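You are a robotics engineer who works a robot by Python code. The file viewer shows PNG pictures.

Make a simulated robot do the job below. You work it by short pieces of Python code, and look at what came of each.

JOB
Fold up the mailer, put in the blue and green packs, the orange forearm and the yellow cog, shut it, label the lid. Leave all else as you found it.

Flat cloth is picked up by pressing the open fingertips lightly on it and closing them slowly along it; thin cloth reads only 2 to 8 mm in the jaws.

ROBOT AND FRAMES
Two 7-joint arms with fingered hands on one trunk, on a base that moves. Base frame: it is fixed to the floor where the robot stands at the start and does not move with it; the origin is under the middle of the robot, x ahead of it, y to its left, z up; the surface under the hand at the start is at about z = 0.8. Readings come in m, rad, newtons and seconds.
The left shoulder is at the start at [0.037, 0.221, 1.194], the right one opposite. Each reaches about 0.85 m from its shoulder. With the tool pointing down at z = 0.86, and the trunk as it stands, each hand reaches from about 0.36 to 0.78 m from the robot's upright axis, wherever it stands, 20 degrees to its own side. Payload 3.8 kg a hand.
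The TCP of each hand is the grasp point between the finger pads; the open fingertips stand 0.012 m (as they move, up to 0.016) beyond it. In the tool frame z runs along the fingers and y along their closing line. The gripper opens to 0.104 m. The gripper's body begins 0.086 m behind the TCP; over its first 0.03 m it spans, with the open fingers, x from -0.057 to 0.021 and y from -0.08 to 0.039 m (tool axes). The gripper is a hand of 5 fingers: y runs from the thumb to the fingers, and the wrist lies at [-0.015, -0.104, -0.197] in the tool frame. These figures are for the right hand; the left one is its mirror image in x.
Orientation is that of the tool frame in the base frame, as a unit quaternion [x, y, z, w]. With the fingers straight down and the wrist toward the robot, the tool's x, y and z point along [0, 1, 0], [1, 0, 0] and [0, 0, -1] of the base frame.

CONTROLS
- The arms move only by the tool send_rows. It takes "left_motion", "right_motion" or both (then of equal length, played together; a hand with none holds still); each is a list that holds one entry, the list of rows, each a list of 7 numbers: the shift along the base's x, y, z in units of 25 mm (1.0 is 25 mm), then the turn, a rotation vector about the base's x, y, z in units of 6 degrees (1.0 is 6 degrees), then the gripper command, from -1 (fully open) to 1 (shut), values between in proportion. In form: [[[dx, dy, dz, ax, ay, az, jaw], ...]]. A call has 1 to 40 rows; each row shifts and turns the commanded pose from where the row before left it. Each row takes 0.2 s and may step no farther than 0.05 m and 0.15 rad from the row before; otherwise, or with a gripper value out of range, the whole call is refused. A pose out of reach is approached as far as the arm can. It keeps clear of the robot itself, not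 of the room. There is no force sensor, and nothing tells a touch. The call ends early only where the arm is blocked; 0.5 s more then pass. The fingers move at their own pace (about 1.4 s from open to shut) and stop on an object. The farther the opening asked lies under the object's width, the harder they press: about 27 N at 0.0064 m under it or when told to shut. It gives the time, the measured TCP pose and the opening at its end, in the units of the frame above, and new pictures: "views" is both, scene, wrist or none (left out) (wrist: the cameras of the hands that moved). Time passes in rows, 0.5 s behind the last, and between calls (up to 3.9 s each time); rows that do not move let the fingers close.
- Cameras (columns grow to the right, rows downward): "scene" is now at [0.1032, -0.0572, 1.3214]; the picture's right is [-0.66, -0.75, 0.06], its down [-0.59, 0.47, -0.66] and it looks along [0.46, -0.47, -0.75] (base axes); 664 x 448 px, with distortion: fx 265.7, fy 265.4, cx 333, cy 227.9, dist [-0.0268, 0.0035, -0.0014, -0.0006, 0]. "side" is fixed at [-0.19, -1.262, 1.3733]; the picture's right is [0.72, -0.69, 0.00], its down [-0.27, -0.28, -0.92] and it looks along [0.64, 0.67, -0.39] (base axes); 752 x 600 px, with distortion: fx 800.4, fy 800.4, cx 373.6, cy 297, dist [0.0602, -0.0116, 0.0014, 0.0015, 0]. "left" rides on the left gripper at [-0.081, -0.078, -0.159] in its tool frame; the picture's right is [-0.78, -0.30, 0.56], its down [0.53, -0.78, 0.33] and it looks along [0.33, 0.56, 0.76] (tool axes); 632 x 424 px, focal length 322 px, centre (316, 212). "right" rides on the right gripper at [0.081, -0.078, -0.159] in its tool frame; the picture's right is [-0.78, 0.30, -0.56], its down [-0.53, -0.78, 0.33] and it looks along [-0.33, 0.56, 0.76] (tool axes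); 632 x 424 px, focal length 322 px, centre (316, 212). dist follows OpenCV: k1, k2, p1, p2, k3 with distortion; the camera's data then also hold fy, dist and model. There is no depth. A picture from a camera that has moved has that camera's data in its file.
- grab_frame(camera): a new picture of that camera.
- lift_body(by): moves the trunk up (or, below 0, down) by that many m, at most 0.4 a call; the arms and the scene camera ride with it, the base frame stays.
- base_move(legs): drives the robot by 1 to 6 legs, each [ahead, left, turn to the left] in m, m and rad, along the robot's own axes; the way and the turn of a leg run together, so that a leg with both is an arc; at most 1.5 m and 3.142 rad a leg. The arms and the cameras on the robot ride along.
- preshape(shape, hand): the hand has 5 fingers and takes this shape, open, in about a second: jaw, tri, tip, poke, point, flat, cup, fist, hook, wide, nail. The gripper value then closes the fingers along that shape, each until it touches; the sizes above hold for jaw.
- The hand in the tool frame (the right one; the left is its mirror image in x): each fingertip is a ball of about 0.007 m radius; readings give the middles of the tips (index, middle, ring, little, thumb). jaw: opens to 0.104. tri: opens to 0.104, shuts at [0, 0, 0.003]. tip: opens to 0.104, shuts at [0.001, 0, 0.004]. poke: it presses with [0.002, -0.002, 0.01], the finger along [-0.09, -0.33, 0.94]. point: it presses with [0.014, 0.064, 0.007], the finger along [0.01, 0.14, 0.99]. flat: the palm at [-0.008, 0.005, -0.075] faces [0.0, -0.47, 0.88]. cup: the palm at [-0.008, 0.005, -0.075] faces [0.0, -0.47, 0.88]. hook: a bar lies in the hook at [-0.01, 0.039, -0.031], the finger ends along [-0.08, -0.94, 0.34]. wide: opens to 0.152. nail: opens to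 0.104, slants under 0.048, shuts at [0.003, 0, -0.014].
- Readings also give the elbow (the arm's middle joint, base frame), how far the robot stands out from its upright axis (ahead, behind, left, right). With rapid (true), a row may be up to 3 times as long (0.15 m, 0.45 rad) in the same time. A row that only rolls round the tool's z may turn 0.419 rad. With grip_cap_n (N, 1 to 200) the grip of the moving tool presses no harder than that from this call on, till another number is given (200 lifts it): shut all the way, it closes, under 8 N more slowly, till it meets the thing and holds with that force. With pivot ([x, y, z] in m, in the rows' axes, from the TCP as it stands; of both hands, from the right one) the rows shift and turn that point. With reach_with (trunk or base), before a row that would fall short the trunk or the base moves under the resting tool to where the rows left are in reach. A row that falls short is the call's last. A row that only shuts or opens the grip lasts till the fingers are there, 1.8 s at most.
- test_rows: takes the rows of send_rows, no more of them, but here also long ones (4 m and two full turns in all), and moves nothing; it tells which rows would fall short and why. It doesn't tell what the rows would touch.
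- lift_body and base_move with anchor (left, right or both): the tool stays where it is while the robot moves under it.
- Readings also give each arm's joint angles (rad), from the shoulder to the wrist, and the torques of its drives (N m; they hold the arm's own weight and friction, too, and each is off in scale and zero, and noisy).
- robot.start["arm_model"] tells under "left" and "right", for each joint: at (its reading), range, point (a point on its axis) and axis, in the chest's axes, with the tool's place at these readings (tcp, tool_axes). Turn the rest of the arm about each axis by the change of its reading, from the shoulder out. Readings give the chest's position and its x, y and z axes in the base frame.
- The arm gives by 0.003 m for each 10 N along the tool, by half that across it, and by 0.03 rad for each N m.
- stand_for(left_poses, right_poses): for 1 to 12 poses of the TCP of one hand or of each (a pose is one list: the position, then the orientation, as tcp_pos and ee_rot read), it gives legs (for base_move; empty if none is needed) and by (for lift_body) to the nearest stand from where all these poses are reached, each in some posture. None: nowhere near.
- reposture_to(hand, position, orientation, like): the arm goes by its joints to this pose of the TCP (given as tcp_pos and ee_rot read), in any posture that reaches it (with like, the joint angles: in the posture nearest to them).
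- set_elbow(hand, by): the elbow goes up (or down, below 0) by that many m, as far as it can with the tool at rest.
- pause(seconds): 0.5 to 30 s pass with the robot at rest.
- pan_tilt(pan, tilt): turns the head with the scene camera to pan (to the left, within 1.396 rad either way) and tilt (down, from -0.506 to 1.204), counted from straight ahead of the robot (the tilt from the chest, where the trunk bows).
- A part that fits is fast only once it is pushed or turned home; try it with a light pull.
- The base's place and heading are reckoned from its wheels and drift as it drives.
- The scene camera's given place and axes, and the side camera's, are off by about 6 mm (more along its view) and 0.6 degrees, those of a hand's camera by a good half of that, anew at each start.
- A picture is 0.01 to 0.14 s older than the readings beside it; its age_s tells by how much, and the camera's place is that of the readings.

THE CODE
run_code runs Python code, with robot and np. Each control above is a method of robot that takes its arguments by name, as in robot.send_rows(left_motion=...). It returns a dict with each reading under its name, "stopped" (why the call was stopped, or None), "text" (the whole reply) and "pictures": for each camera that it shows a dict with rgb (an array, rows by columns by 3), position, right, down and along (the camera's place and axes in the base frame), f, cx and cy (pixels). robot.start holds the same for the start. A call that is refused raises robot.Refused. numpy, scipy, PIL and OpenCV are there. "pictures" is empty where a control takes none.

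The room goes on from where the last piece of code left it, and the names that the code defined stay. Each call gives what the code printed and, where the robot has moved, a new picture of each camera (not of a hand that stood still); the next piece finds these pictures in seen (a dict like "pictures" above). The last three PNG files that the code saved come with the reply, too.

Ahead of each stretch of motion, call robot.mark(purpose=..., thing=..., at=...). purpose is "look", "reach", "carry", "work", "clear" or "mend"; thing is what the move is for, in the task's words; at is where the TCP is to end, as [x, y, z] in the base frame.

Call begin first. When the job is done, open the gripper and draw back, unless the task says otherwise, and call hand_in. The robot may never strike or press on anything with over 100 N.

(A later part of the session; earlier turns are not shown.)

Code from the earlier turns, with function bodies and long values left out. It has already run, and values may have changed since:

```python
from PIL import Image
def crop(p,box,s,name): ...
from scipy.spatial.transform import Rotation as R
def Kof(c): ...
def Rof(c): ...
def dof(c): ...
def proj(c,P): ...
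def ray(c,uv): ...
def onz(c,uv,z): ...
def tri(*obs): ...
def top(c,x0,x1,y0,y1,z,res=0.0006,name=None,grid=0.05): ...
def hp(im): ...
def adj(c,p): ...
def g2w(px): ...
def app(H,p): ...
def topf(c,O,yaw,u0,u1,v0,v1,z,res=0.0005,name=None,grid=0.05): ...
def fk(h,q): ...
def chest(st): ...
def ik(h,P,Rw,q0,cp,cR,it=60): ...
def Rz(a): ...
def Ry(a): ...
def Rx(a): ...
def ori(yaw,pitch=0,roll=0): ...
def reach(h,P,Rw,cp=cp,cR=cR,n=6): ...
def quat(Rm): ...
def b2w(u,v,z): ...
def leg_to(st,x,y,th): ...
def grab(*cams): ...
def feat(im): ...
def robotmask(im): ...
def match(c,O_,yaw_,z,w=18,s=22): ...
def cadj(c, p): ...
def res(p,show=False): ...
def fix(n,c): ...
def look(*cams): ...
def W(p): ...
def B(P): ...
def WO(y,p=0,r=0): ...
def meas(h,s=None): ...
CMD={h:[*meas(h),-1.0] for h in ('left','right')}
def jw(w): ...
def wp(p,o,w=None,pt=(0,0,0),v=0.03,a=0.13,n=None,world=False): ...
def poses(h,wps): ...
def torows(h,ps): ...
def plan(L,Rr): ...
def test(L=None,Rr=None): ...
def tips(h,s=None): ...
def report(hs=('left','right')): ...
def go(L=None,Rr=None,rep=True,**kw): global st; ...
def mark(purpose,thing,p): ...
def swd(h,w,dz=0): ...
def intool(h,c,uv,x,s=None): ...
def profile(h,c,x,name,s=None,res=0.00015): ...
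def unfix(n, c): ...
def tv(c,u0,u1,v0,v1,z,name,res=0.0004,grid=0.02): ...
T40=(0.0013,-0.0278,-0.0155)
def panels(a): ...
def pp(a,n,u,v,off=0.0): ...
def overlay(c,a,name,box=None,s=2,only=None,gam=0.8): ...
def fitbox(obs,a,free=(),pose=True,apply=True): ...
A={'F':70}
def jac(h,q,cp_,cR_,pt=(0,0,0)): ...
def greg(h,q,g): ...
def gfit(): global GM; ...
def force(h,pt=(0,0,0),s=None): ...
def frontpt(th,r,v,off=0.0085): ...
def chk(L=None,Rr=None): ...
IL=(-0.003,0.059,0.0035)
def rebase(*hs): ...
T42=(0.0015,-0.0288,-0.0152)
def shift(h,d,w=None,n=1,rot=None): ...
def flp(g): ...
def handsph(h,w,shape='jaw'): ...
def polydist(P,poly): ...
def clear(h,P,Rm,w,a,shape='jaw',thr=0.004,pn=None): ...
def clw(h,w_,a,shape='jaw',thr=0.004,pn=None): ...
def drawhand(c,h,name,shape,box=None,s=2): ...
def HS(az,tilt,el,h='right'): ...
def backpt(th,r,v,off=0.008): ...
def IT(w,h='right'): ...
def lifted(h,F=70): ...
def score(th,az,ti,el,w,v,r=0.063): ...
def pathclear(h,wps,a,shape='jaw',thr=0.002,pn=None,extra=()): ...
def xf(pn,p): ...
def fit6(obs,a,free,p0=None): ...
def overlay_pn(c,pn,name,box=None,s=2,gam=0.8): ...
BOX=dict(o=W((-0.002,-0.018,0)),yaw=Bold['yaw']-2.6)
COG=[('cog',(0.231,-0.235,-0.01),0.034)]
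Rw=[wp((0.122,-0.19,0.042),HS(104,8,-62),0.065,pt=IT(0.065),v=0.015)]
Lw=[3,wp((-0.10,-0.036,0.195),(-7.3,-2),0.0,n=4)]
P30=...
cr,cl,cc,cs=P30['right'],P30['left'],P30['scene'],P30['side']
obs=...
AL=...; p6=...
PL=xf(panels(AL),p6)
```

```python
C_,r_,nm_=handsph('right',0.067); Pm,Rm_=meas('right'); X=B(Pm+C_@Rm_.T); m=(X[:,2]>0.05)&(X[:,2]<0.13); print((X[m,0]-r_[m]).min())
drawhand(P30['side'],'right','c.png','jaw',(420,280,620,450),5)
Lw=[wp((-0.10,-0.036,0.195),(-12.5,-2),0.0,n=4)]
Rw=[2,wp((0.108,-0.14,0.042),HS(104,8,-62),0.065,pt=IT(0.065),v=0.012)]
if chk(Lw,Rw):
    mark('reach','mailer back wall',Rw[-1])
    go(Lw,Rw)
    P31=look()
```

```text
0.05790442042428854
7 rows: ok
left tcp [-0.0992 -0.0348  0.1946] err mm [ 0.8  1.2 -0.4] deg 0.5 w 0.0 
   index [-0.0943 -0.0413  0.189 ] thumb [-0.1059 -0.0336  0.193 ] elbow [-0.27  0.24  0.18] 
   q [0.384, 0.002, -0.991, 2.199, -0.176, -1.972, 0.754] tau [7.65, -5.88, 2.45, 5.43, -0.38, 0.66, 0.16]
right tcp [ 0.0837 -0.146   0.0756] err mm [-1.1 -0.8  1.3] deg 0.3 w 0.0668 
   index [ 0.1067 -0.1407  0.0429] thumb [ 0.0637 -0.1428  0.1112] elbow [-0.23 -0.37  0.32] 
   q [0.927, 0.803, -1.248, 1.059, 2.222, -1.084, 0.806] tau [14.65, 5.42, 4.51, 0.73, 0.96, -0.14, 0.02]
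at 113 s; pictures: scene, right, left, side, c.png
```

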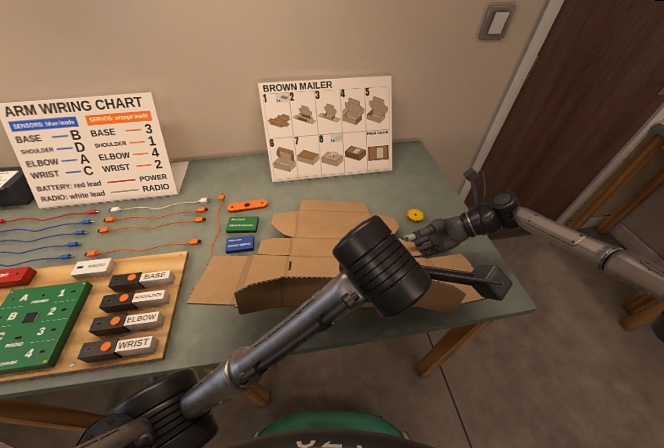

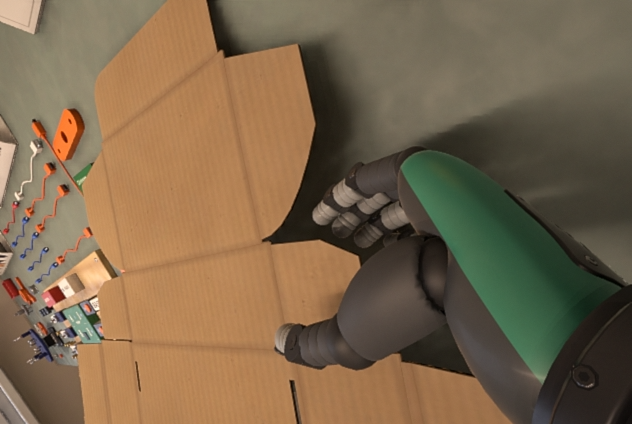

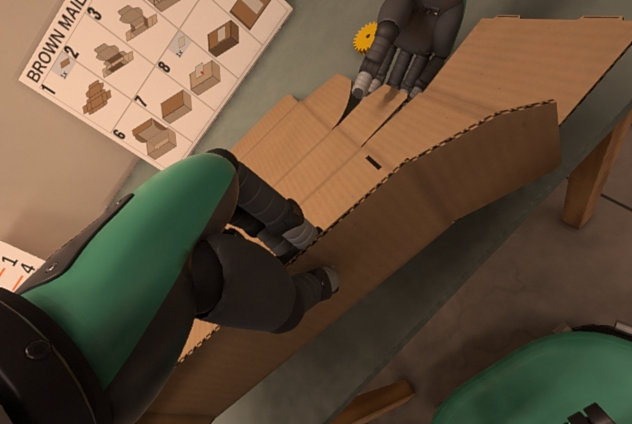

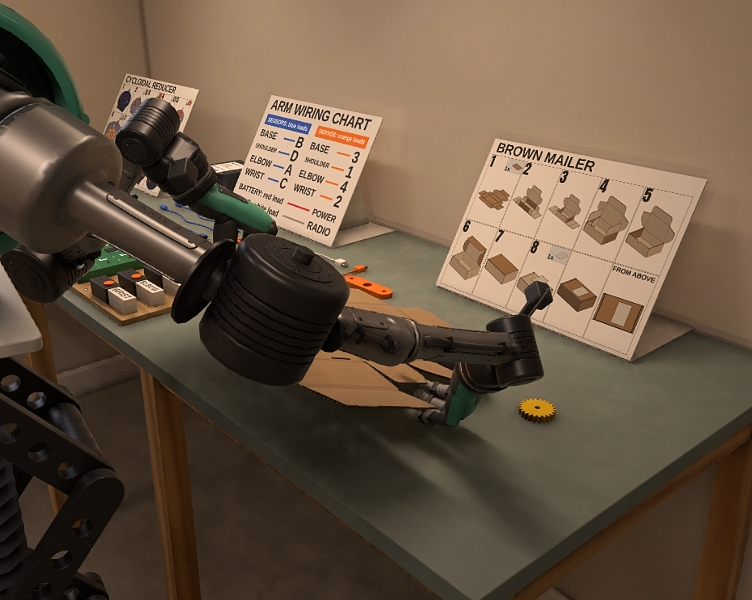

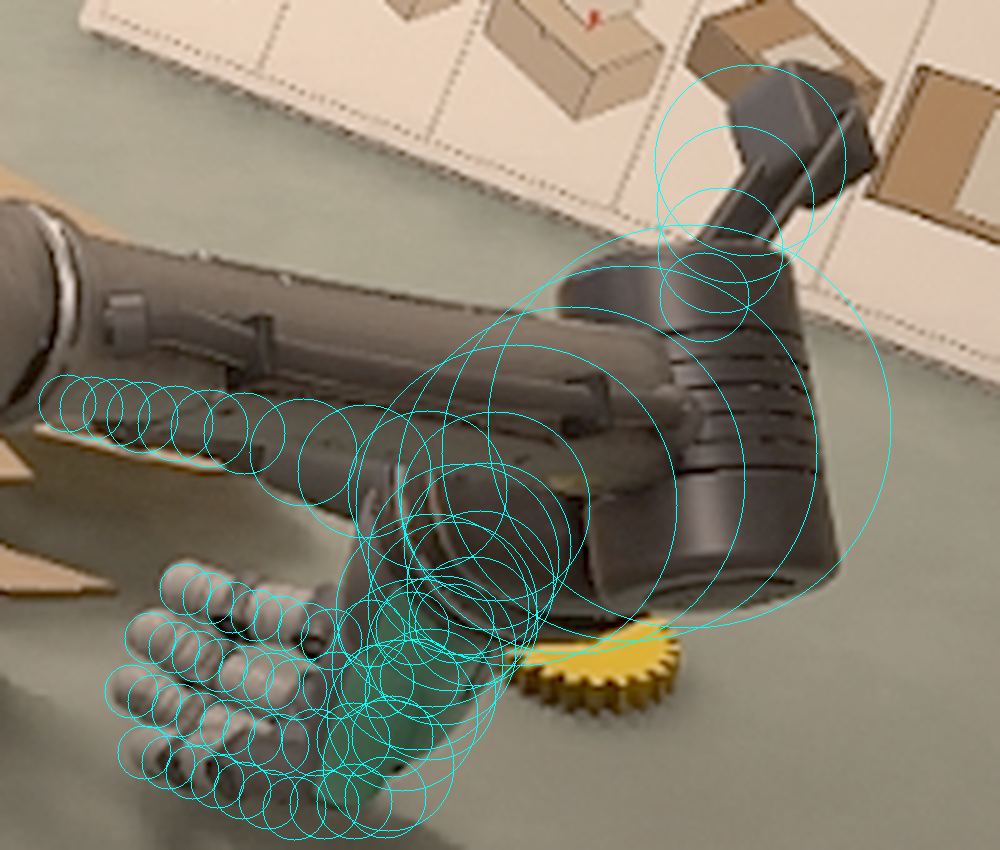

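```python
cr,cl,cc,cs=P31['right'],P31['left'],P31['scene'],P31['side']
obs=[(cr,(298.5,44),'flR',.263,-.171),(cr,(320,240),'eBR',.143,-.157),(cr,(264,241),'B',.149,-.108),(cr,(138,376),'base',.0395,.109),(cr,(220,51),'lid',.293,-.105),(cr,(402,360),'oR',.074,-.191),(cl,(374,163),'base',.0395,-.109),(cl,(481,19),'iR',.068,-.272),(cc,(188,302),'iL',-.068,.272),(cs,(436,407),'iR',.068,-.272),(cl,(402,166),'F',-.149,-.113),(cl,(454,222),'F',-.076,-.113)]
p6,AL=fit6(obs,AL,['F','B','lid','oR','iR'],p6)
PL=xf(panels(AL),p6); print(PL['B'],PL['base'],PL['iR'])
def blank_at(fc,pitch,a):
    pn=panels(a); piv=np.array([-0.074,0,0.001]); return {k:(v-piv)@Ry(-pitch).T+np.array(fc) for k,v in pn.items() if k[0]!='T'}
a0=dict(F=75,B=-2,lid=-2,iR=6)
for fc,(u,v,z),o,w in [((-0.115,0,0.143),(0.105,-0.105,0.042),(104,8,-62),0.065),((-0.1,0,0.09),(0.112,-0.105,0.043),(106,9,-60),0.065),((-0.085,0,0.045),(0.118,-0.105,0.043),(108,10,-56),0.06),((-0.074,0,0.002),(0.122,-0.103,0.043),(110,12,-52),0.05)]:
    pitch=np.degrees(np.arctan2(z+0.009-fc[2],u-fc[0])); w_=wp((u,v,z),HS(*o),w,pt=IT(w))
    print(round(pitch),swd('right',w_),clw('right',w_,None,pn=blank_at(fc,pitch,a0),thr=0.002))
```

```text
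t [-0.0407  0.0061  0.1169] rot [ 3.7 19.6 -0.1] {'F': 82.4, 'B': -2.3, 'lid': 5.9, 'oR': -5.2, 'iR': 23.9} res [0.8 3.1 2.7 4.2 2.1 4.7 0.5 2.7 4.  2.3 6.1 4.7]
[[ 0.0278 -0.1061  0.0859]
 [ 0.0974 -0.1053  0.058 ]
 [ 0.1004  0.1203  0.0721]
 [ 0.0308  0.1194  0.1001]] [[-0.1116 -0.1109  0.1354]
 [-0.1085  0.1217  0.15  ]
 [ 0.0309  0.1229  0.1003]
 [ 0.0278 -0.1096  0.0857]] [[-0.1119 -0.1914  0.1237]
 [-0.102  -0.2629  0.1406]
 [ 0.0261 -0.2617  0.095 ]
 [ 0.0219 -0.1902  0.076 ]]
-23 0.555 {('lid', 'index_tip'): -4, ('flR', 'index'): -8, ('flR', 'index_tip'): -5}
-10 0.563 {('B', 'index'): 0, ('B', 'index_tip'): -2, ('lid', 'index_tip'): 0, ('eBR', 'middle'): -2, ('eBR', 'index'): -2, ('eBR', 'index_tip'): -2, ('eBR', 'ring'): -1, ('flR', 'index'): -2, ('flR', 'index_tip'): 0}
2 0.572 {('B', 'index'): 1, ('B', 'index_tip'): -1, ('eBR', 'middle'): -8, ('eBR', 'index'): -4, ('eBR', 'index_tip'): -1, ('eBR', 'ring'): 0}
14 0.579 {('B', 'index'): 0, ('B', 'index_tip'): -1, ('eBR', 'middle'): -4, ('eBR', 'index'): -1, ('eBR', 'index_tip'): 0}
at 113 s; pictures: none, as the robot has not moved
```

```python
Rw=[wp((0.100,-0.10,0.038),HS(104,7,-64),0.065,pt=IT(0.065),v=0.01)]
Rw+=[wp((0.108,-0.103,0.043),HS(106,9,-60),0.065,pt=IT(0.065),n=4),wp((0.117,-0.103,0.043),HS(108,10,-56),0.06,pt=IT(0.06),n=4)]
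Lw=[4,wp((-0.098,-0.036,0.142),(-12.5,4),0.0,n=4),wp((-0.093,-0.036,0.097),(-12.5,10),0.0,n=4)]
pathclear('right',Rw,{},thr=0.001)
if chk(Lw,Rw):
    mark('work','raise the mailer back wall',Rw[-1])
    go(Lw,Rw)
    P32=look()
```

```text
13 rows: ok
left tcp [-0.0938 -0.0356  0.0953] err mm [-0.8  0.4 -1.7] deg 0.5 w 0.0 
   index [-0.0898 -0.0425  0.0926] thumb [-0.1015 -0.0333  0.0923] elbow [-0.31  0.31  0.17] 
   q [0.234, 0.236, -1.154, 2.121, -0.412, -1.531, 0.962] tau [5.53, -4.48, 2.1, 7.24, -0.65, 0.46, 0.12]
right tcp [ 0.0898 -0.1119  0.0705] err mm [-2.6 -1.7 -0.1] deg 0.4 w 0.0614 
   index [ 0.1143 -0.105   0.0425] thumb [ 0.067  -0.1107  0.1006] elbow [-0.22 -0.35  0.31] 
   q [0.918, 0.726, -1.222, 1.047, 2.168, -1.044, 0.723] tau [16.41, 4.0, 4.77, 1.12, 0.93, 0.12, 0.05]
at 116 s; pictures: scene, right, left, side
```

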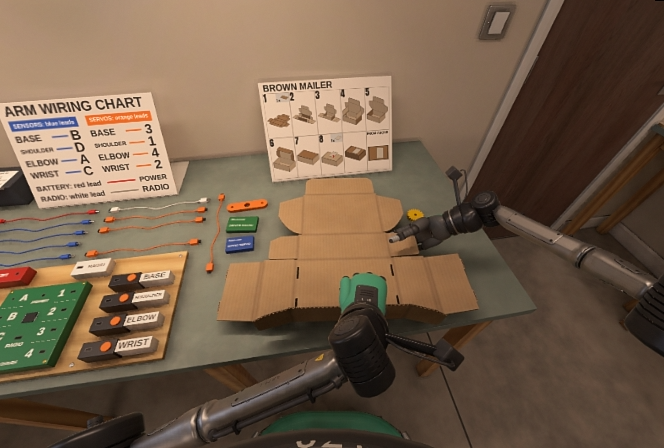

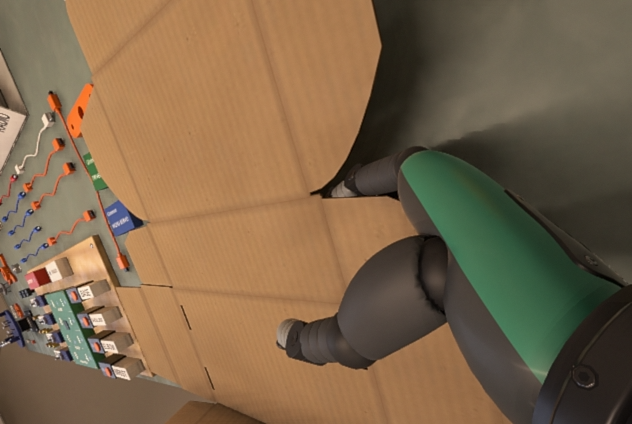

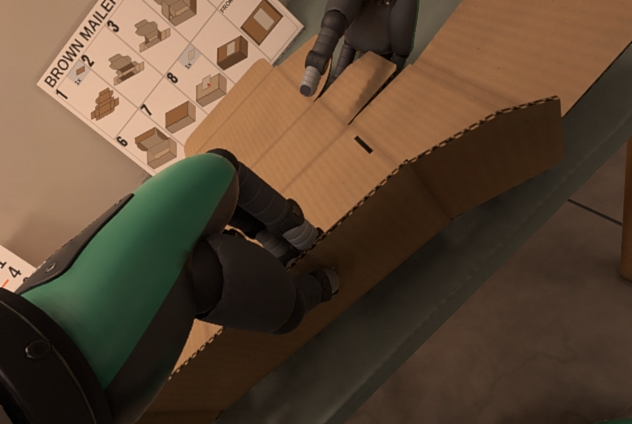

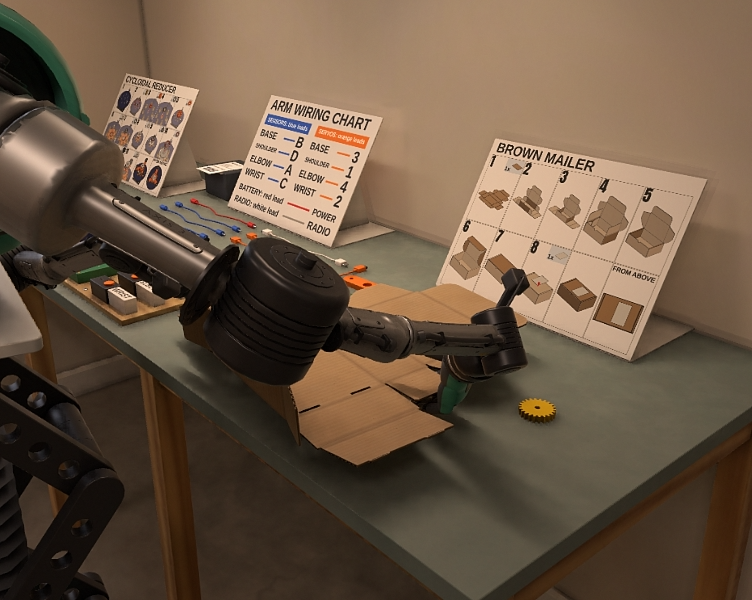

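```python
cr,cl,cc,cs=P32['right'],P32['left'],P32['scene'],P32['side']
obs=[(cr,(381,46),'flR',.212,-.171),(cr,(312,193),'B',.149,-.107),(cr,(186,317),'base',.0395,.109),(cr,(209,378),'base',-.0395,.109),(cl,(364,145),'base',.0395,-.109),(cc,(217,319),'iL',-.068,.272),(cc,(479,309),'iR',-.068,-.272),(cc,(459,254),'iR',.068,-.272),(cs,(453,425),'iR',.068,-.272),(cs,(357,465),'iR',-.068,-.272),(cl,(402,166),'F',-.149,-.113),(cl,(454,218),'F',-.076,-.113),(cc,(298,273),'base',.0395,.109),(cc,(396,299),'base',-.0395,-.109)]
p6,AL=fit6(obs,dict(F=75,B=0,lid=-3,tuck=0,eFR=-15,eFL=-15,oR=0,iR=10),['F','B','lid','oR','iR'],[0,0,0.04,0,0,0])
PL=xf(panels(AL),p6); print(PL['B'],PL['base'],PL['iR'],tips('right'))
overlay_pn(cr,PL,'a.png'); overlay_pn(cs,PL,'b.png',(170,250,570,520),3)
```

```text
t [-0.0161 -0.0011  0.0425] rot [-1.3 -2.3 -0.9] {'F': 88.9, 'B': -4.3, 'lid': 4.9, 'oR': 2.4, 'iR': 6.7} res [1.8 1.4 2.9 3.4 0.5 2.8 0.4 1.2 0.4 1.2 5.  4.7 0.8 3.3]
[[ 0.0559 -0.1152  0.049 ]
 [ 0.1308 -0.1165  0.0464]
 [ 0.1346  0.1094  0.0414]
 [ 0.0596  0.1107  0.044 ]] [[-0.092  -0.1164  0.043 ]
 [-0.0882  0.1165  0.0379]
 [ 0.0597  0.1142  0.0439]
 [ 0.0558 -0.1187  0.0491]] [[-0.0905 -0.1977  0.0487]
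 [-0.0892 -0.2706  0.0621]
 [ 0.0467 -0.2727  0.0677]
 [ 0.0513 -0.2     0.0545]] [[ 0.1143 -0.105   0.0425]
 [ 0.1021 -0.1111  0.0337]
 [ 0.0904 -0.1201  0.0256]
 [ 0.0832 -0.1372  0.0165]
 [ 0.067  -0.1107  0.1006]]
at 116 s; pictures: a.png, b.png
```

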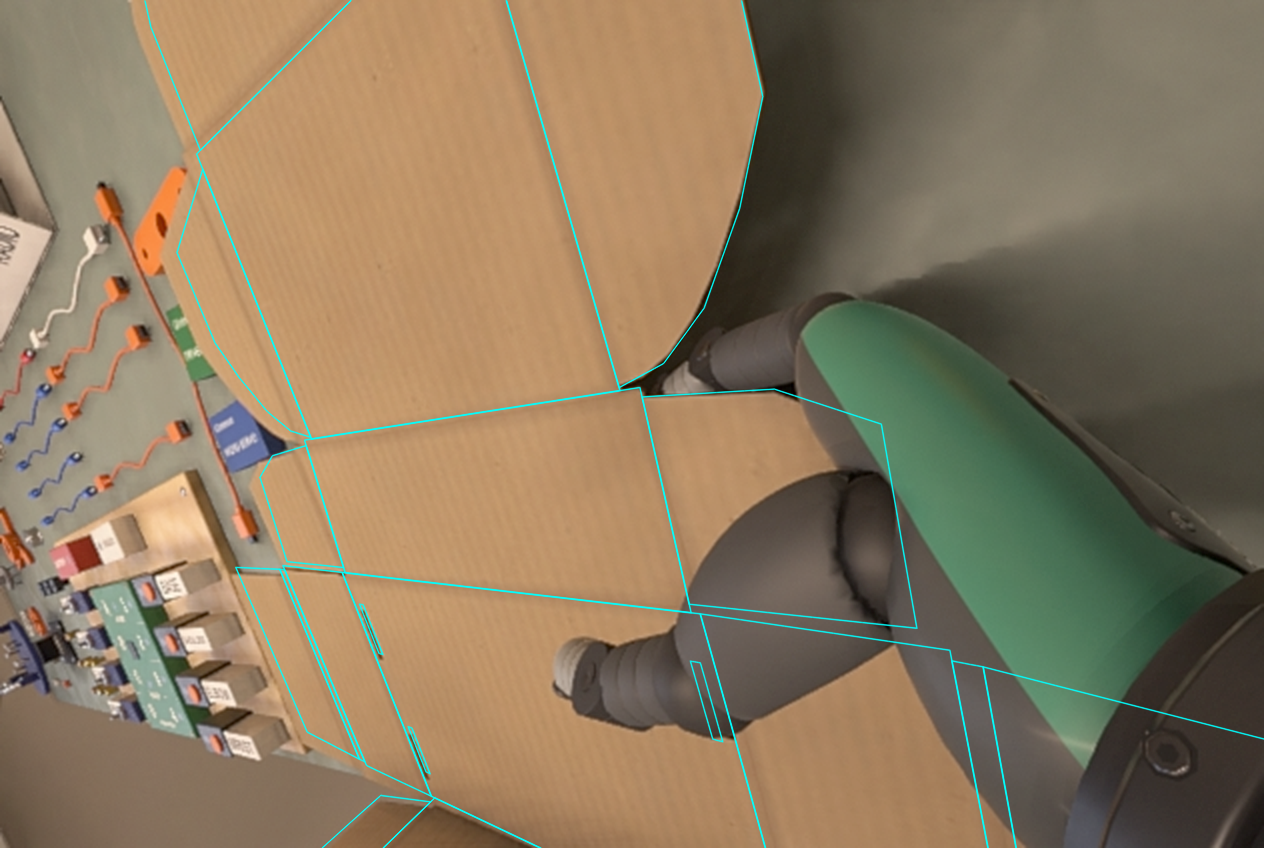

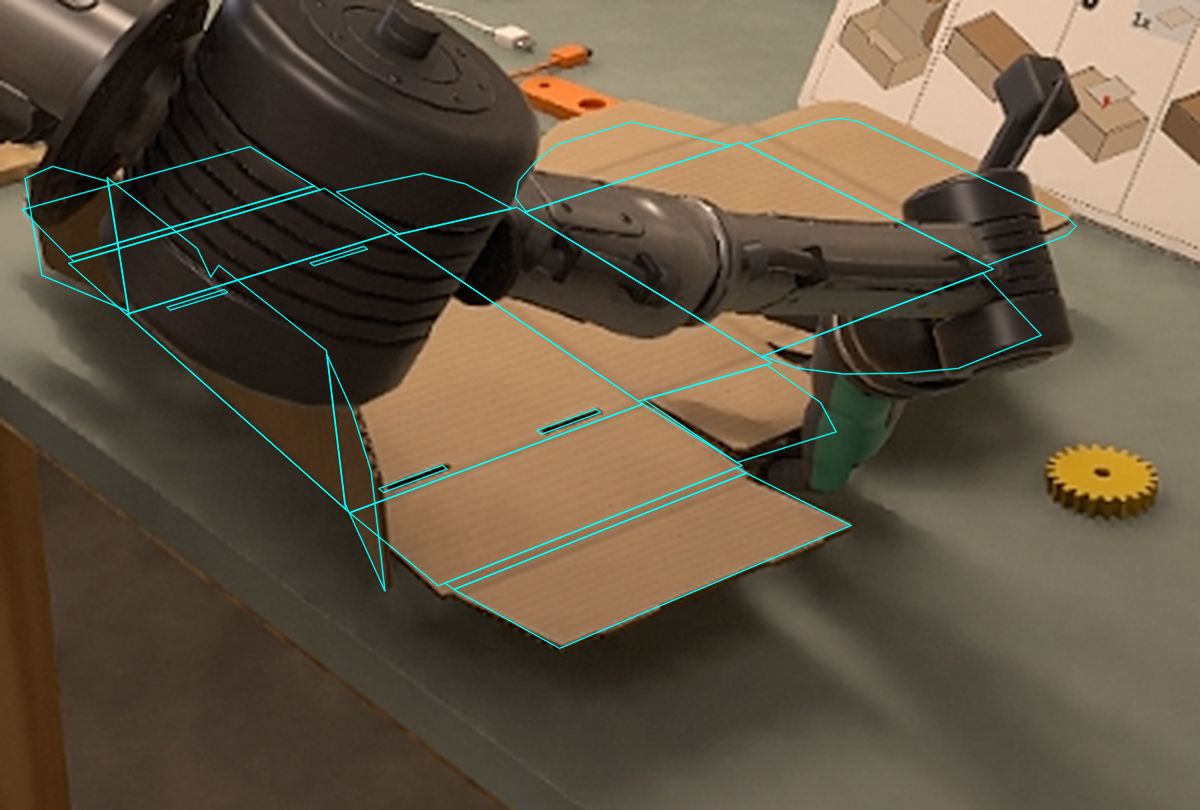

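```python
print(BOX, A)
report()
```

```text
{'o': array([ 0.439 , -0.4688,  0.8014]), 'yaw': np.float64(-9.028244523679758)} {'F': 80, 'eFR': -15, 'eFL': -15}
left tcp [-0.0938 -0.0356  0.0953] err mm [-0.8  0.4 -1.7] deg 0.5 w 0.0 
   index [-0.0898 -0.0425  0.0926] thumb [-0.1015 -0.0333  0.0923] elbow [-0.31  0.31  0.17] 
   q [0.234, 0.236, -1.154, 2.121, -0.412, -1.531, 0.962] tau [5.53, -4.48, 2.1, 7.24, -0.65, 0.46, 0.12]
right tcp [ 0.0898 -0.1119  0.0705] err mm [-2.6 -1.7 -0.1] deg 0.4 w 0.0614 
   index [ 0.1143 -0.105   0.0425] thumb [ 0.067  -0.1107  0.1006] elbow [-0.22 -0.35  0.31] 
   q [0.918, 0.726, -1.222, 1.047, 2.168, -1.044, 0.723] tau [16.41, 4.0, 4.77, 1.12, 0.93, 0.12, 0.05]
at 116 s; pictures: none, as the robot has not moved
```

```python
print(IL,T40,T42)
P33=look('scene','side','left','right')
crop(P33['scene'],(100,100,600,448),2,'a.png'); crop(P33['side'],(200,150,752,550),2,'b.png')
Image.fromarray(np.vstack([P33['left']['rgb'],P33['right']['rgb']])).save('c.png')
```

```text
(-0.003, 0.059, 0.0035) (0.0013, -0.0278, -0.0155) (0.0015, -0.0288, -0.0152)
at 116 s; pictures: a.png, b.png, c.png
```

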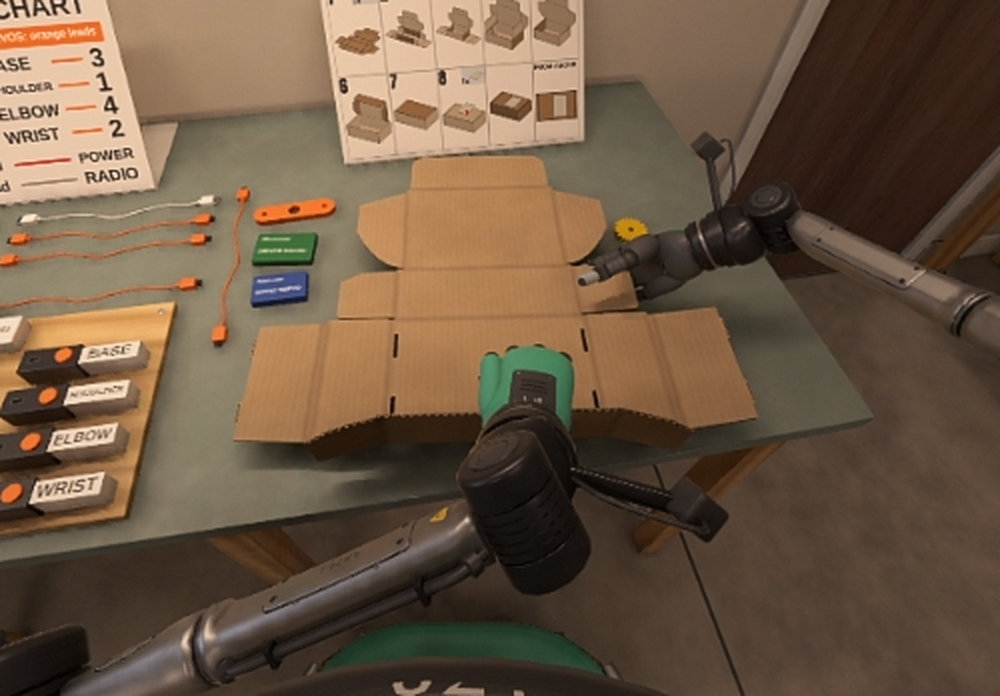

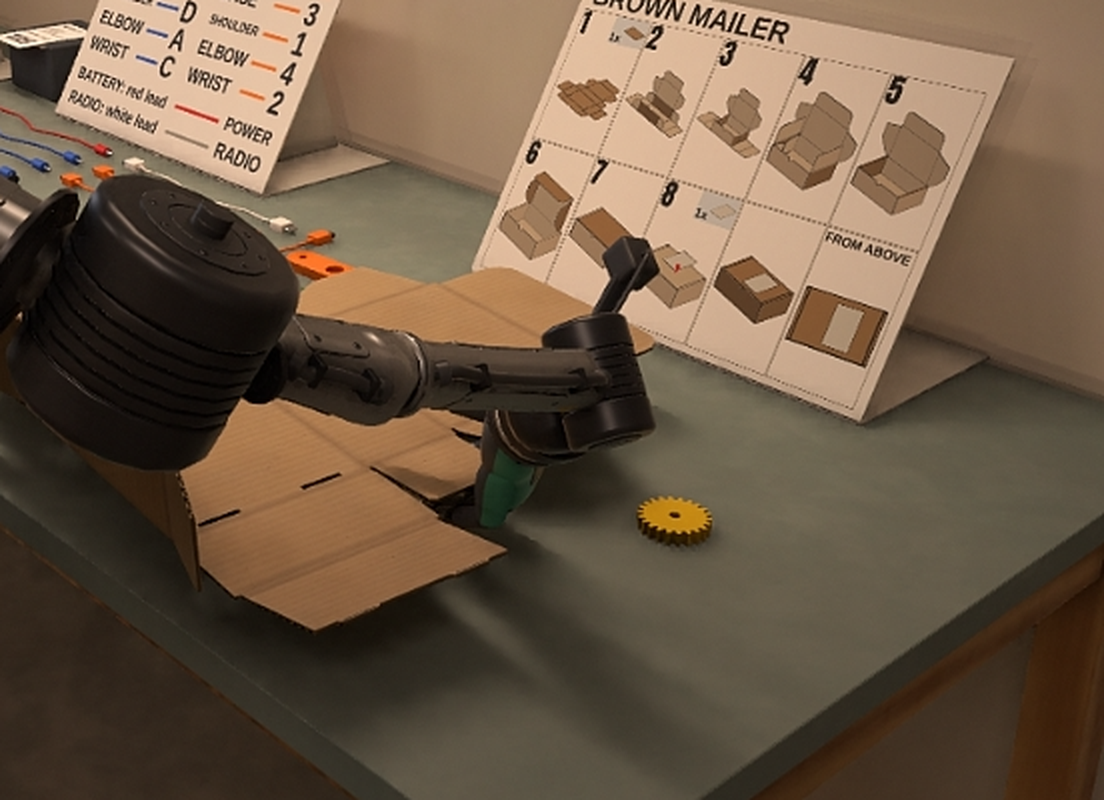

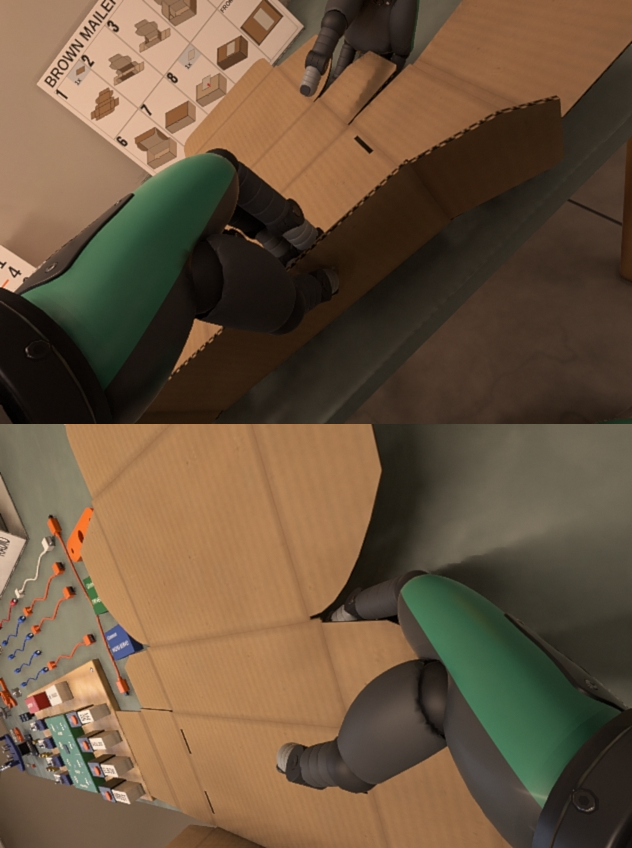

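```python
print([ (j['range']) for j in robot.start['arm_model']['left']['joints']] if 'joints' in robot.start['arm_model']['left'] else robot.start['arm_model']['left'])
a=dict(F=84,eFR=-15,eFL=-15,oR=2,iR=7)
def tilted(a,t,pitch,yaw=0,roll=0):
    Rm=Rz(yaw)@Ry(-pitch)@Rx(roll); piv=np.array([-0.074,0,0]); return {k:((v-piv)@Rm.T+piv+np.array(t)) for k,v in panels(a).items() if k[0]!='T'}
r0=wp((0.1143,-0.105,0.0425),HS(108,10,-56),0.06,pt=IT(0.06))
r1=wp(backpt(48,0.063,-0.097),HS(110,15,-48),0.06,pt=IT(0.06))
print('now',clw('right',r0,a,thr=0.01,pn=tilted(a,(-0.016,0,0.0425),0)))
print('tilt',clw('right',r1,a,thr=0.01,pn=tilted(dict(a,B=8),(0,0,0),11.5)))
print('half',clw('right',r1,a,thr=0.01,pn=tilted(dict(a,B=28),(0,0,0),6)))
print('flat',clw('right',r1,dict(a,B=48),thr=0.01), swd('right',r1))
```

```text
{'at': [0.73234, 0.24312, -0.97861, 2.04046, 0.13369, -1.83155, 1.02748], 'range': [[-1.15192, 2.96706], [-0.40143, 2.56563], [-2.56563, 2.56563], [0.03491, 2.51327], [-2.86234, 2.86234], [-2.00713, 2.00713], [-3.00197, 3.00197]], 'point': [[0.0398, 0.1522, 0.0002], [0.0398, 0.2212, 0.0002], [0.0967, 0.2423, -0.063], [0.2456, 0.2677, -0.2039], [0.2905, 0.1764, -0.1646], [0.3341, -0.008, -0.047], [0.3712, -0.008, -0.0876]], 'axis': [[0.0, -1.0, 0.0001], [0.7435, 0.0001, 0.6688], [-0.6491, -0.2407, 0.7216], [-0.527, -0.5418, -0.6548], [-0.1954, 0.8271, -0.5271], [-0.6325, -0.517, -0.5767], [-0.6738, 0.0, 0.7389]], 'slides': [False, False, False, False, False, False, False], 'tcp': [0.4565, -0.023, -0.2336], 'tool_axes': [[0.0, 1.0, -0.0001], [0.9956, 0.0, 0.0934], [0.0934, -0.0001, -0.9956]]}
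now {('B', 'middle'): 7, ('B', 'index'): -2, ('B', 'index_tip'): -7, ('B', 'middle_tip'): 2, ('lid', 'index_tip'): 9, ('eBR', 'index'): -8, ('eBR', 'little'): 9, ('eBR', 'index_tip'): -7, ('eBR', 'middle_tip'): 2, ('eBR', 'ring'): -5, ('eBR', 'palm1'): 10, ('eBR', 'middle'): -8, ('flR', 'index'): 7, ('flR', 'index_tip'): 10}
tilt {('table', 'little'): 9, ('table', 'little_tip'): 8, ('B', 'middle'): 6, ('B', 'index'): -2, ('B', 'index_tip'): -2, ('B', 'middle_tip'): 5, ('lid', 'index'): 10, ('eBR', 'index'): -2, ('eBR', 'little'): 5, ('eBR', 'index_tip'): 3, ('eBR', 'middle_tip'): 5, ('eBR', 'ring'): -4, ('eBR', 'palm1'): 2, ('eBR', 'middle'): -8, ('eBR', 'palm2'): 5, ('flR', 'index'): 6}
half {('table', 'little'): 9, ('table', 'little_tip'): 8, ('B', 'index'): 0, ('B', 'index_tip'): -2, ('B', 'ring_tip'): 4, ('B', 'middle_tip'): 1, ('B', 'middle'): 4, ('lid', 'index'): 8, ('lid', 'index_tip'): 10, ('eBR', 'index'): 1, ('eBR', 'little'): 3, ('eBR', 'index_tip'): 4, ('eBR', 'ring_tip'): 4, ('eBR', 'middle_tip'): 2, ('eBR', 'ring'): -4, ('eBR', 'palm1'): 4, ('eBR', 'middle'): -4, ('eBR', 'little_tip'): 6, ('eBR', 'palm2'): 5, ('flR', 'index'): 7}
flat {('table', 'little'): 9, ('table', 'little_tip'): 8, ('B', 'index'): 4, ('B', 'index_tip'): 0, ('B', 'ring_tip'): -1, ('B', 'middle_tip'): -1, ('B', 'ring'): 10, ('B', 'middle'): 3, ('lid', 'index'): 6, ('lid', 'index_tip'): 5, ('eBR', 'index'): 4, ('eBR', 'little'): 3, ('eBR', 'index_tip'): 6, ('eBR', 'ring_tip'): -1, ('eBR', 'middle_tip'): 2, ('eBR', 'ring'): -1, ('eBR', 'middle'): 3, ('eBR', 'little_tip'): -1, ('eBR', 'palm2'): 5, ('flR', 'index'): 6, ('flR', 'index_tip'): 6} 0.565
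at 116 s; pictures: none, as the robot has not moved
```

```python
l1=wp((-0.0805,-0.036,0.0545),(-11.6,11),0.0,n=4); l1['j']=CMD['left'][2]
r1['n']=4
chk([l1],[r1])
mark('carry','mailer blank',l1)
go([l1],[r1])
P34=look('scene','side','left','right')
crop(P34['scene'],(170,150,520,400),3,'a.png'); crop(P34['side'],(200,150,752,550),2,'b.png')
Image.fromarray(np.vstack([P34['left']['rgb'],P34['right']['rgb']])).save('c.png')
```

```text
4 rows: ok
left tcp [-0.0814 -0.0348  0.0545] err mm [-0.9  1.2 -0. ] deg 0.5 w 0.0 
   index [-0.0776 -0.0412  0.0512] thumb [-0.0886 -0.0333  0.0505] elbow [-0.32  0.31  0.17] 
   q [0.216, 0.257, -1.154, 2.009, -0.445, -1.403, 1.03] tau [5.93, -4.26, 2.62, 6.86, -0.84, 0.89, 0.2]
right tcp [ 0.0929 -0.1071  0.0657] err mm [-1.  -2.2 -0.5] deg 0.2 w 0.061 
   index [ 0.1214 -0.0981  0.0429] thumb [ 0.0656 -0.1067  0.0918] elbow [-0.23 -0.35  0.31] 
   q [0.918, 0.735, -1.232, 1.082, 2.157, -0.97, 0.578] tau [15.36, 3.62, 4.74, 1.61, 1.14, -0.3, -0.05]
at 117 s; pictures: scene, right, left, side, a.png, b.png, c.png
```

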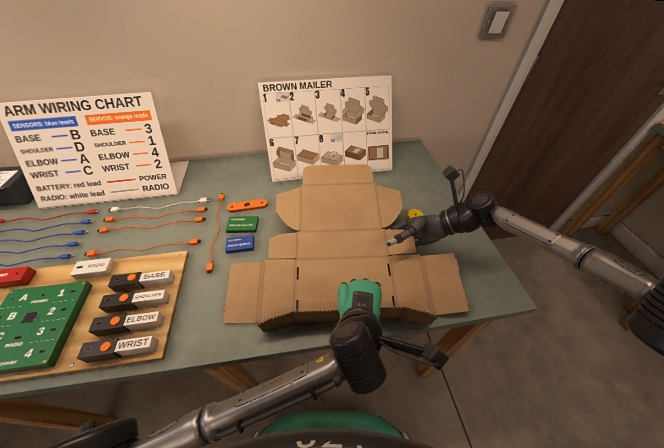

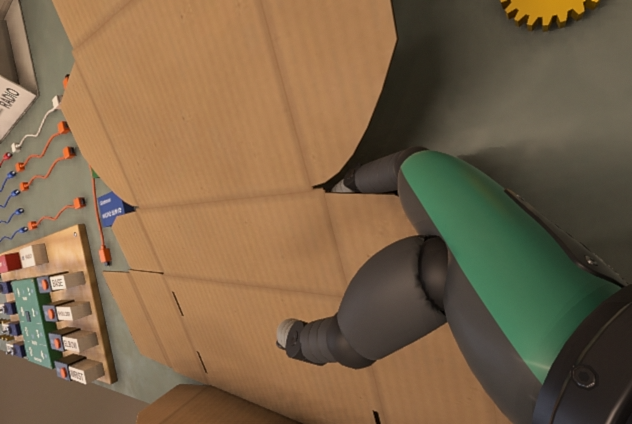

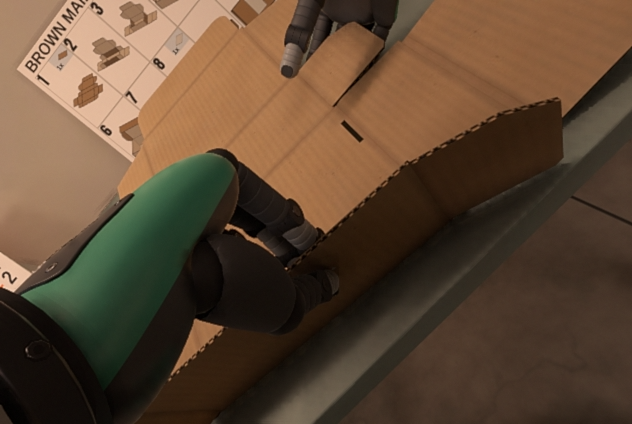

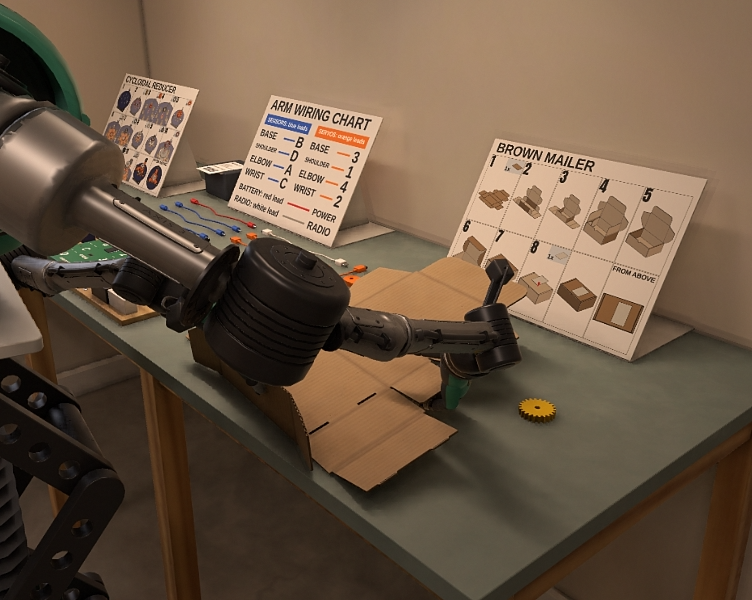

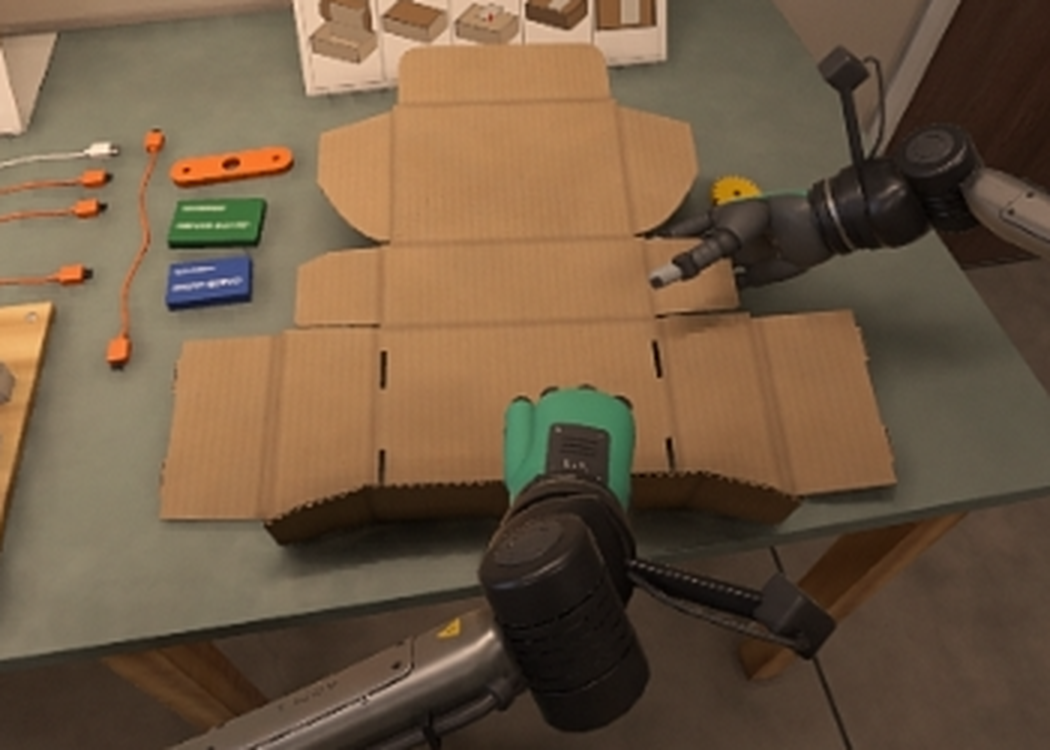

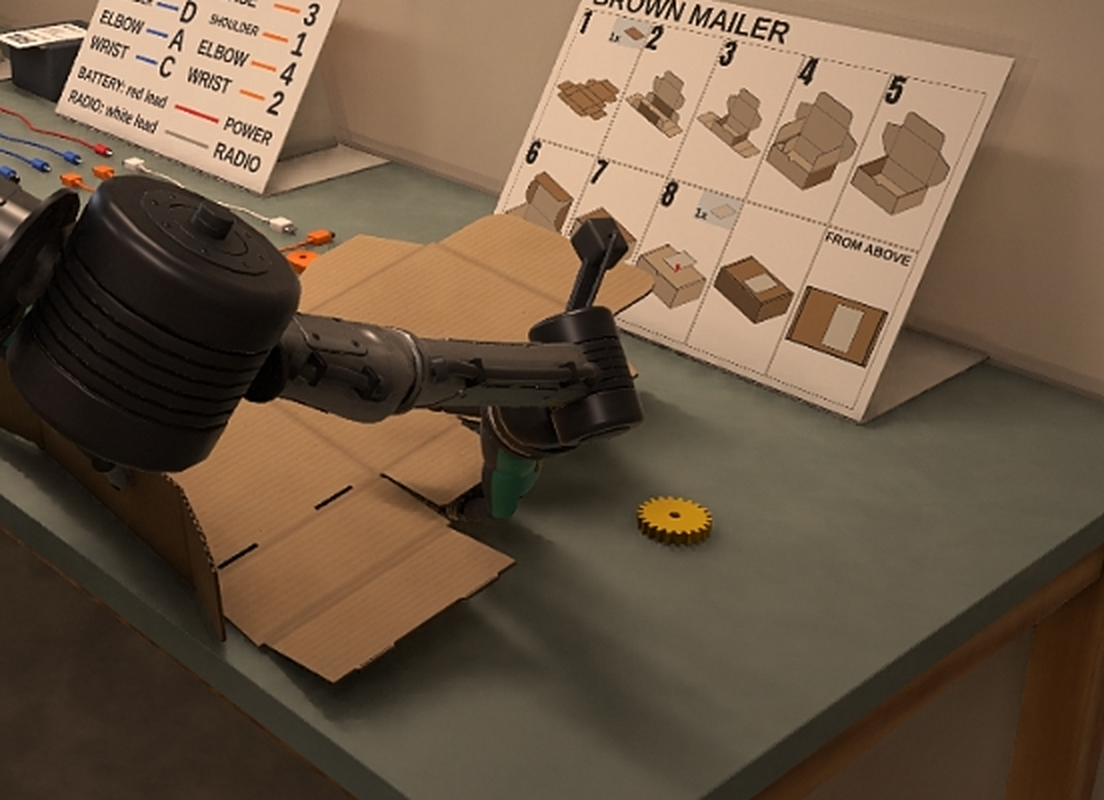

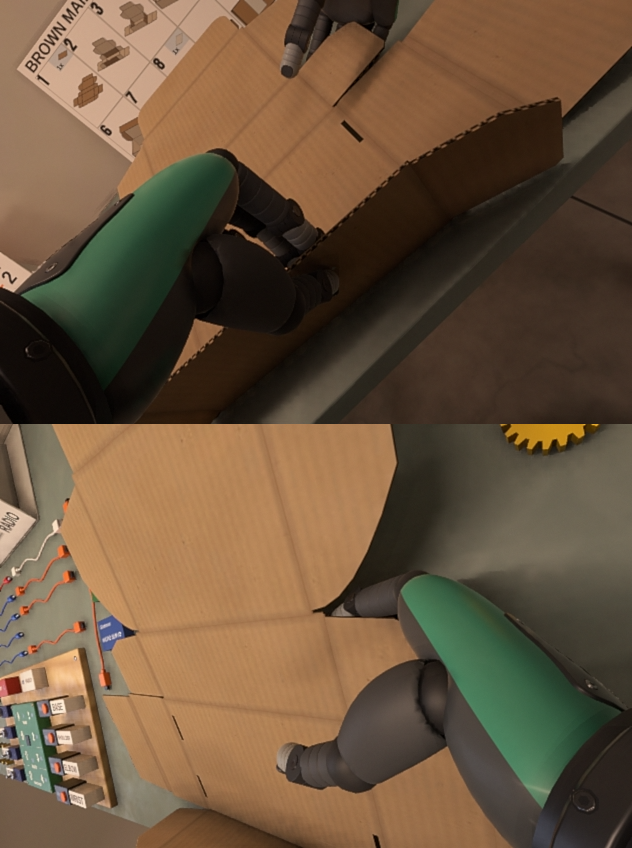

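```python
def cx(p,o,s): return ((p[0]+0.5)/s-0.5+o[0],(p[1]+0.5)/s-0.5+o[1])
sc,sd=P34['scene'],P34['side']
S=lambda p:cx(p,(170,150),3); D=lambda p:cx(p,(200,150),2)
obs=[(sc,S((384,351)),'base',0.055,0.109),(sc,S((383,388)),'base',0.024,0.109),(sc,S((382,450)),'base',-0.024,0.109),(sc,S((656,341)),'base',0.055,-0.109),(sc,S((659,377)),'base',0.024,-0.109),(sc,S((669,438)),'base',-0.024,-0.109),
(sc,S((184,341)),'iL',0.068,0.272),(sc,S((161,517)),'iL',-0.068,0.272),(sc,S((388,242)),'B',0.149,0.105),(sc,S((637,238)),'B',0.149,-0.105),
(sd,D((351,488)),'base',0.055,-0.109),(sd,D((316,507)),'base',0.024,-0.109),(sd,D((256,546)),'base',-0.024,-0.109),(sd,D((219,567)),'base',-0.055,-0.109)]
p6,aa=fit6(obs,dict(B=3,oL=0),('B','oL'))
pn=xf(panels(aa),p6); print(pn['base'].round(4))
Rm=R.from_rotvec(p6[3:]).as_matrix(); print('tips in blank frame',((tips('right')-p6[:3])@Rm).round(4))
```

```text
t [-0.0036 -0.0011  0.0199] rot [  0.1 -13.7  -0.2] {'B': 2.6, 'oL': -1.4} res [0.5 0.4 0.5 0.7 0.2 0.4 0.5 0.5 1.  0.9 1.  1.  0.7 1.4]
[[-0.0761 -0.1173  0.0031]
 [-0.0753  0.1157  0.0035]
 [ 0.0684  0.1152  0.0386]
 [ 0.0677 -0.1178  0.0382]]
tips in blank frame [[ 0.1272 -0.0966 -0.0072]
 [ 0.1143 -0.1051 -0.016 ]
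 [ 0.1031 -0.1153 -0.0239]
 [ 0.0961 -0.1329 -0.031 ]
 [ 0.0846 -0.1053  0.0536]]
at 117 s; pictures: none, as the robot has not moved
```

```python
PL=IT(0.06,'left')
L=[wp((-0.075,-0.036,0.052),(-10,9),0.02,n=1),wp((-0.019,-0.042,0.034),(-2,-3),0.06,pt=PL,n=4),wp((-0.016,-0.044,0.016),(0,-4),0.06,pt=PL,n=2),wp((-0.016,-0.044,-0.002),(0,-4),0.06,pt=PL,n=3)]
if chk(L):
    mark('work','mailer base (hold it down)',L[-1])
    go(L); print(force('left',PL)); report(('right',))
P35=look('scene','side','left','right')
crop(P35['scene'],(170,150,520,400),3,'a.png'); crop(P35['side'],(200,150,752,550),2,'b.png')
overlay(P35['right'],dict(F=86,B=48,eFR=-15,eFL=-15),'c.png')
```

```text
10 rows: ok
left tcp [-0.0478 -0.0383  0.0172] err mm [ 4.9 -0.3 12.6] deg 2.0 w 0.052 
   index [-0.0234 -0.0428  0.0131] thumb [-0.0848 -0.038   0.016 ] elbow [-0.3   0.26  0.17] 
   q [0.269, 0.075, -1.005, 1.745, -0.291, -1.492, 1.058] tau [-4.24, 0.73, -3.21, -3.24, 2.93, -1.05, -0.07]
(array([ 2.3,  4. , 26.6]), array([-0.6 ,  0.37, -1.  ,  0.03, -0.2 ,  0.05,  0.08]))
right tcp [ 0.092  -0.1048  0.0664] err mm [-1.9  0.1  0.2] deg 0.5 w 0.0628 
   index [ 0.122  -0.097   0.0397] thumb [ 0.0649 -0.1042  0.0927] elbow [-0.22 -0.35  0.31] 
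   q [0.916, 0.73, -1.236, 1.075, 2.155, -0.972, 0.583] tau [20.73, 3.34, 7.19, 2.6, 2.64, 0.1, 0.03]
at 121 s; pictures: scene, left, side, a.png, b.png, c.png
```

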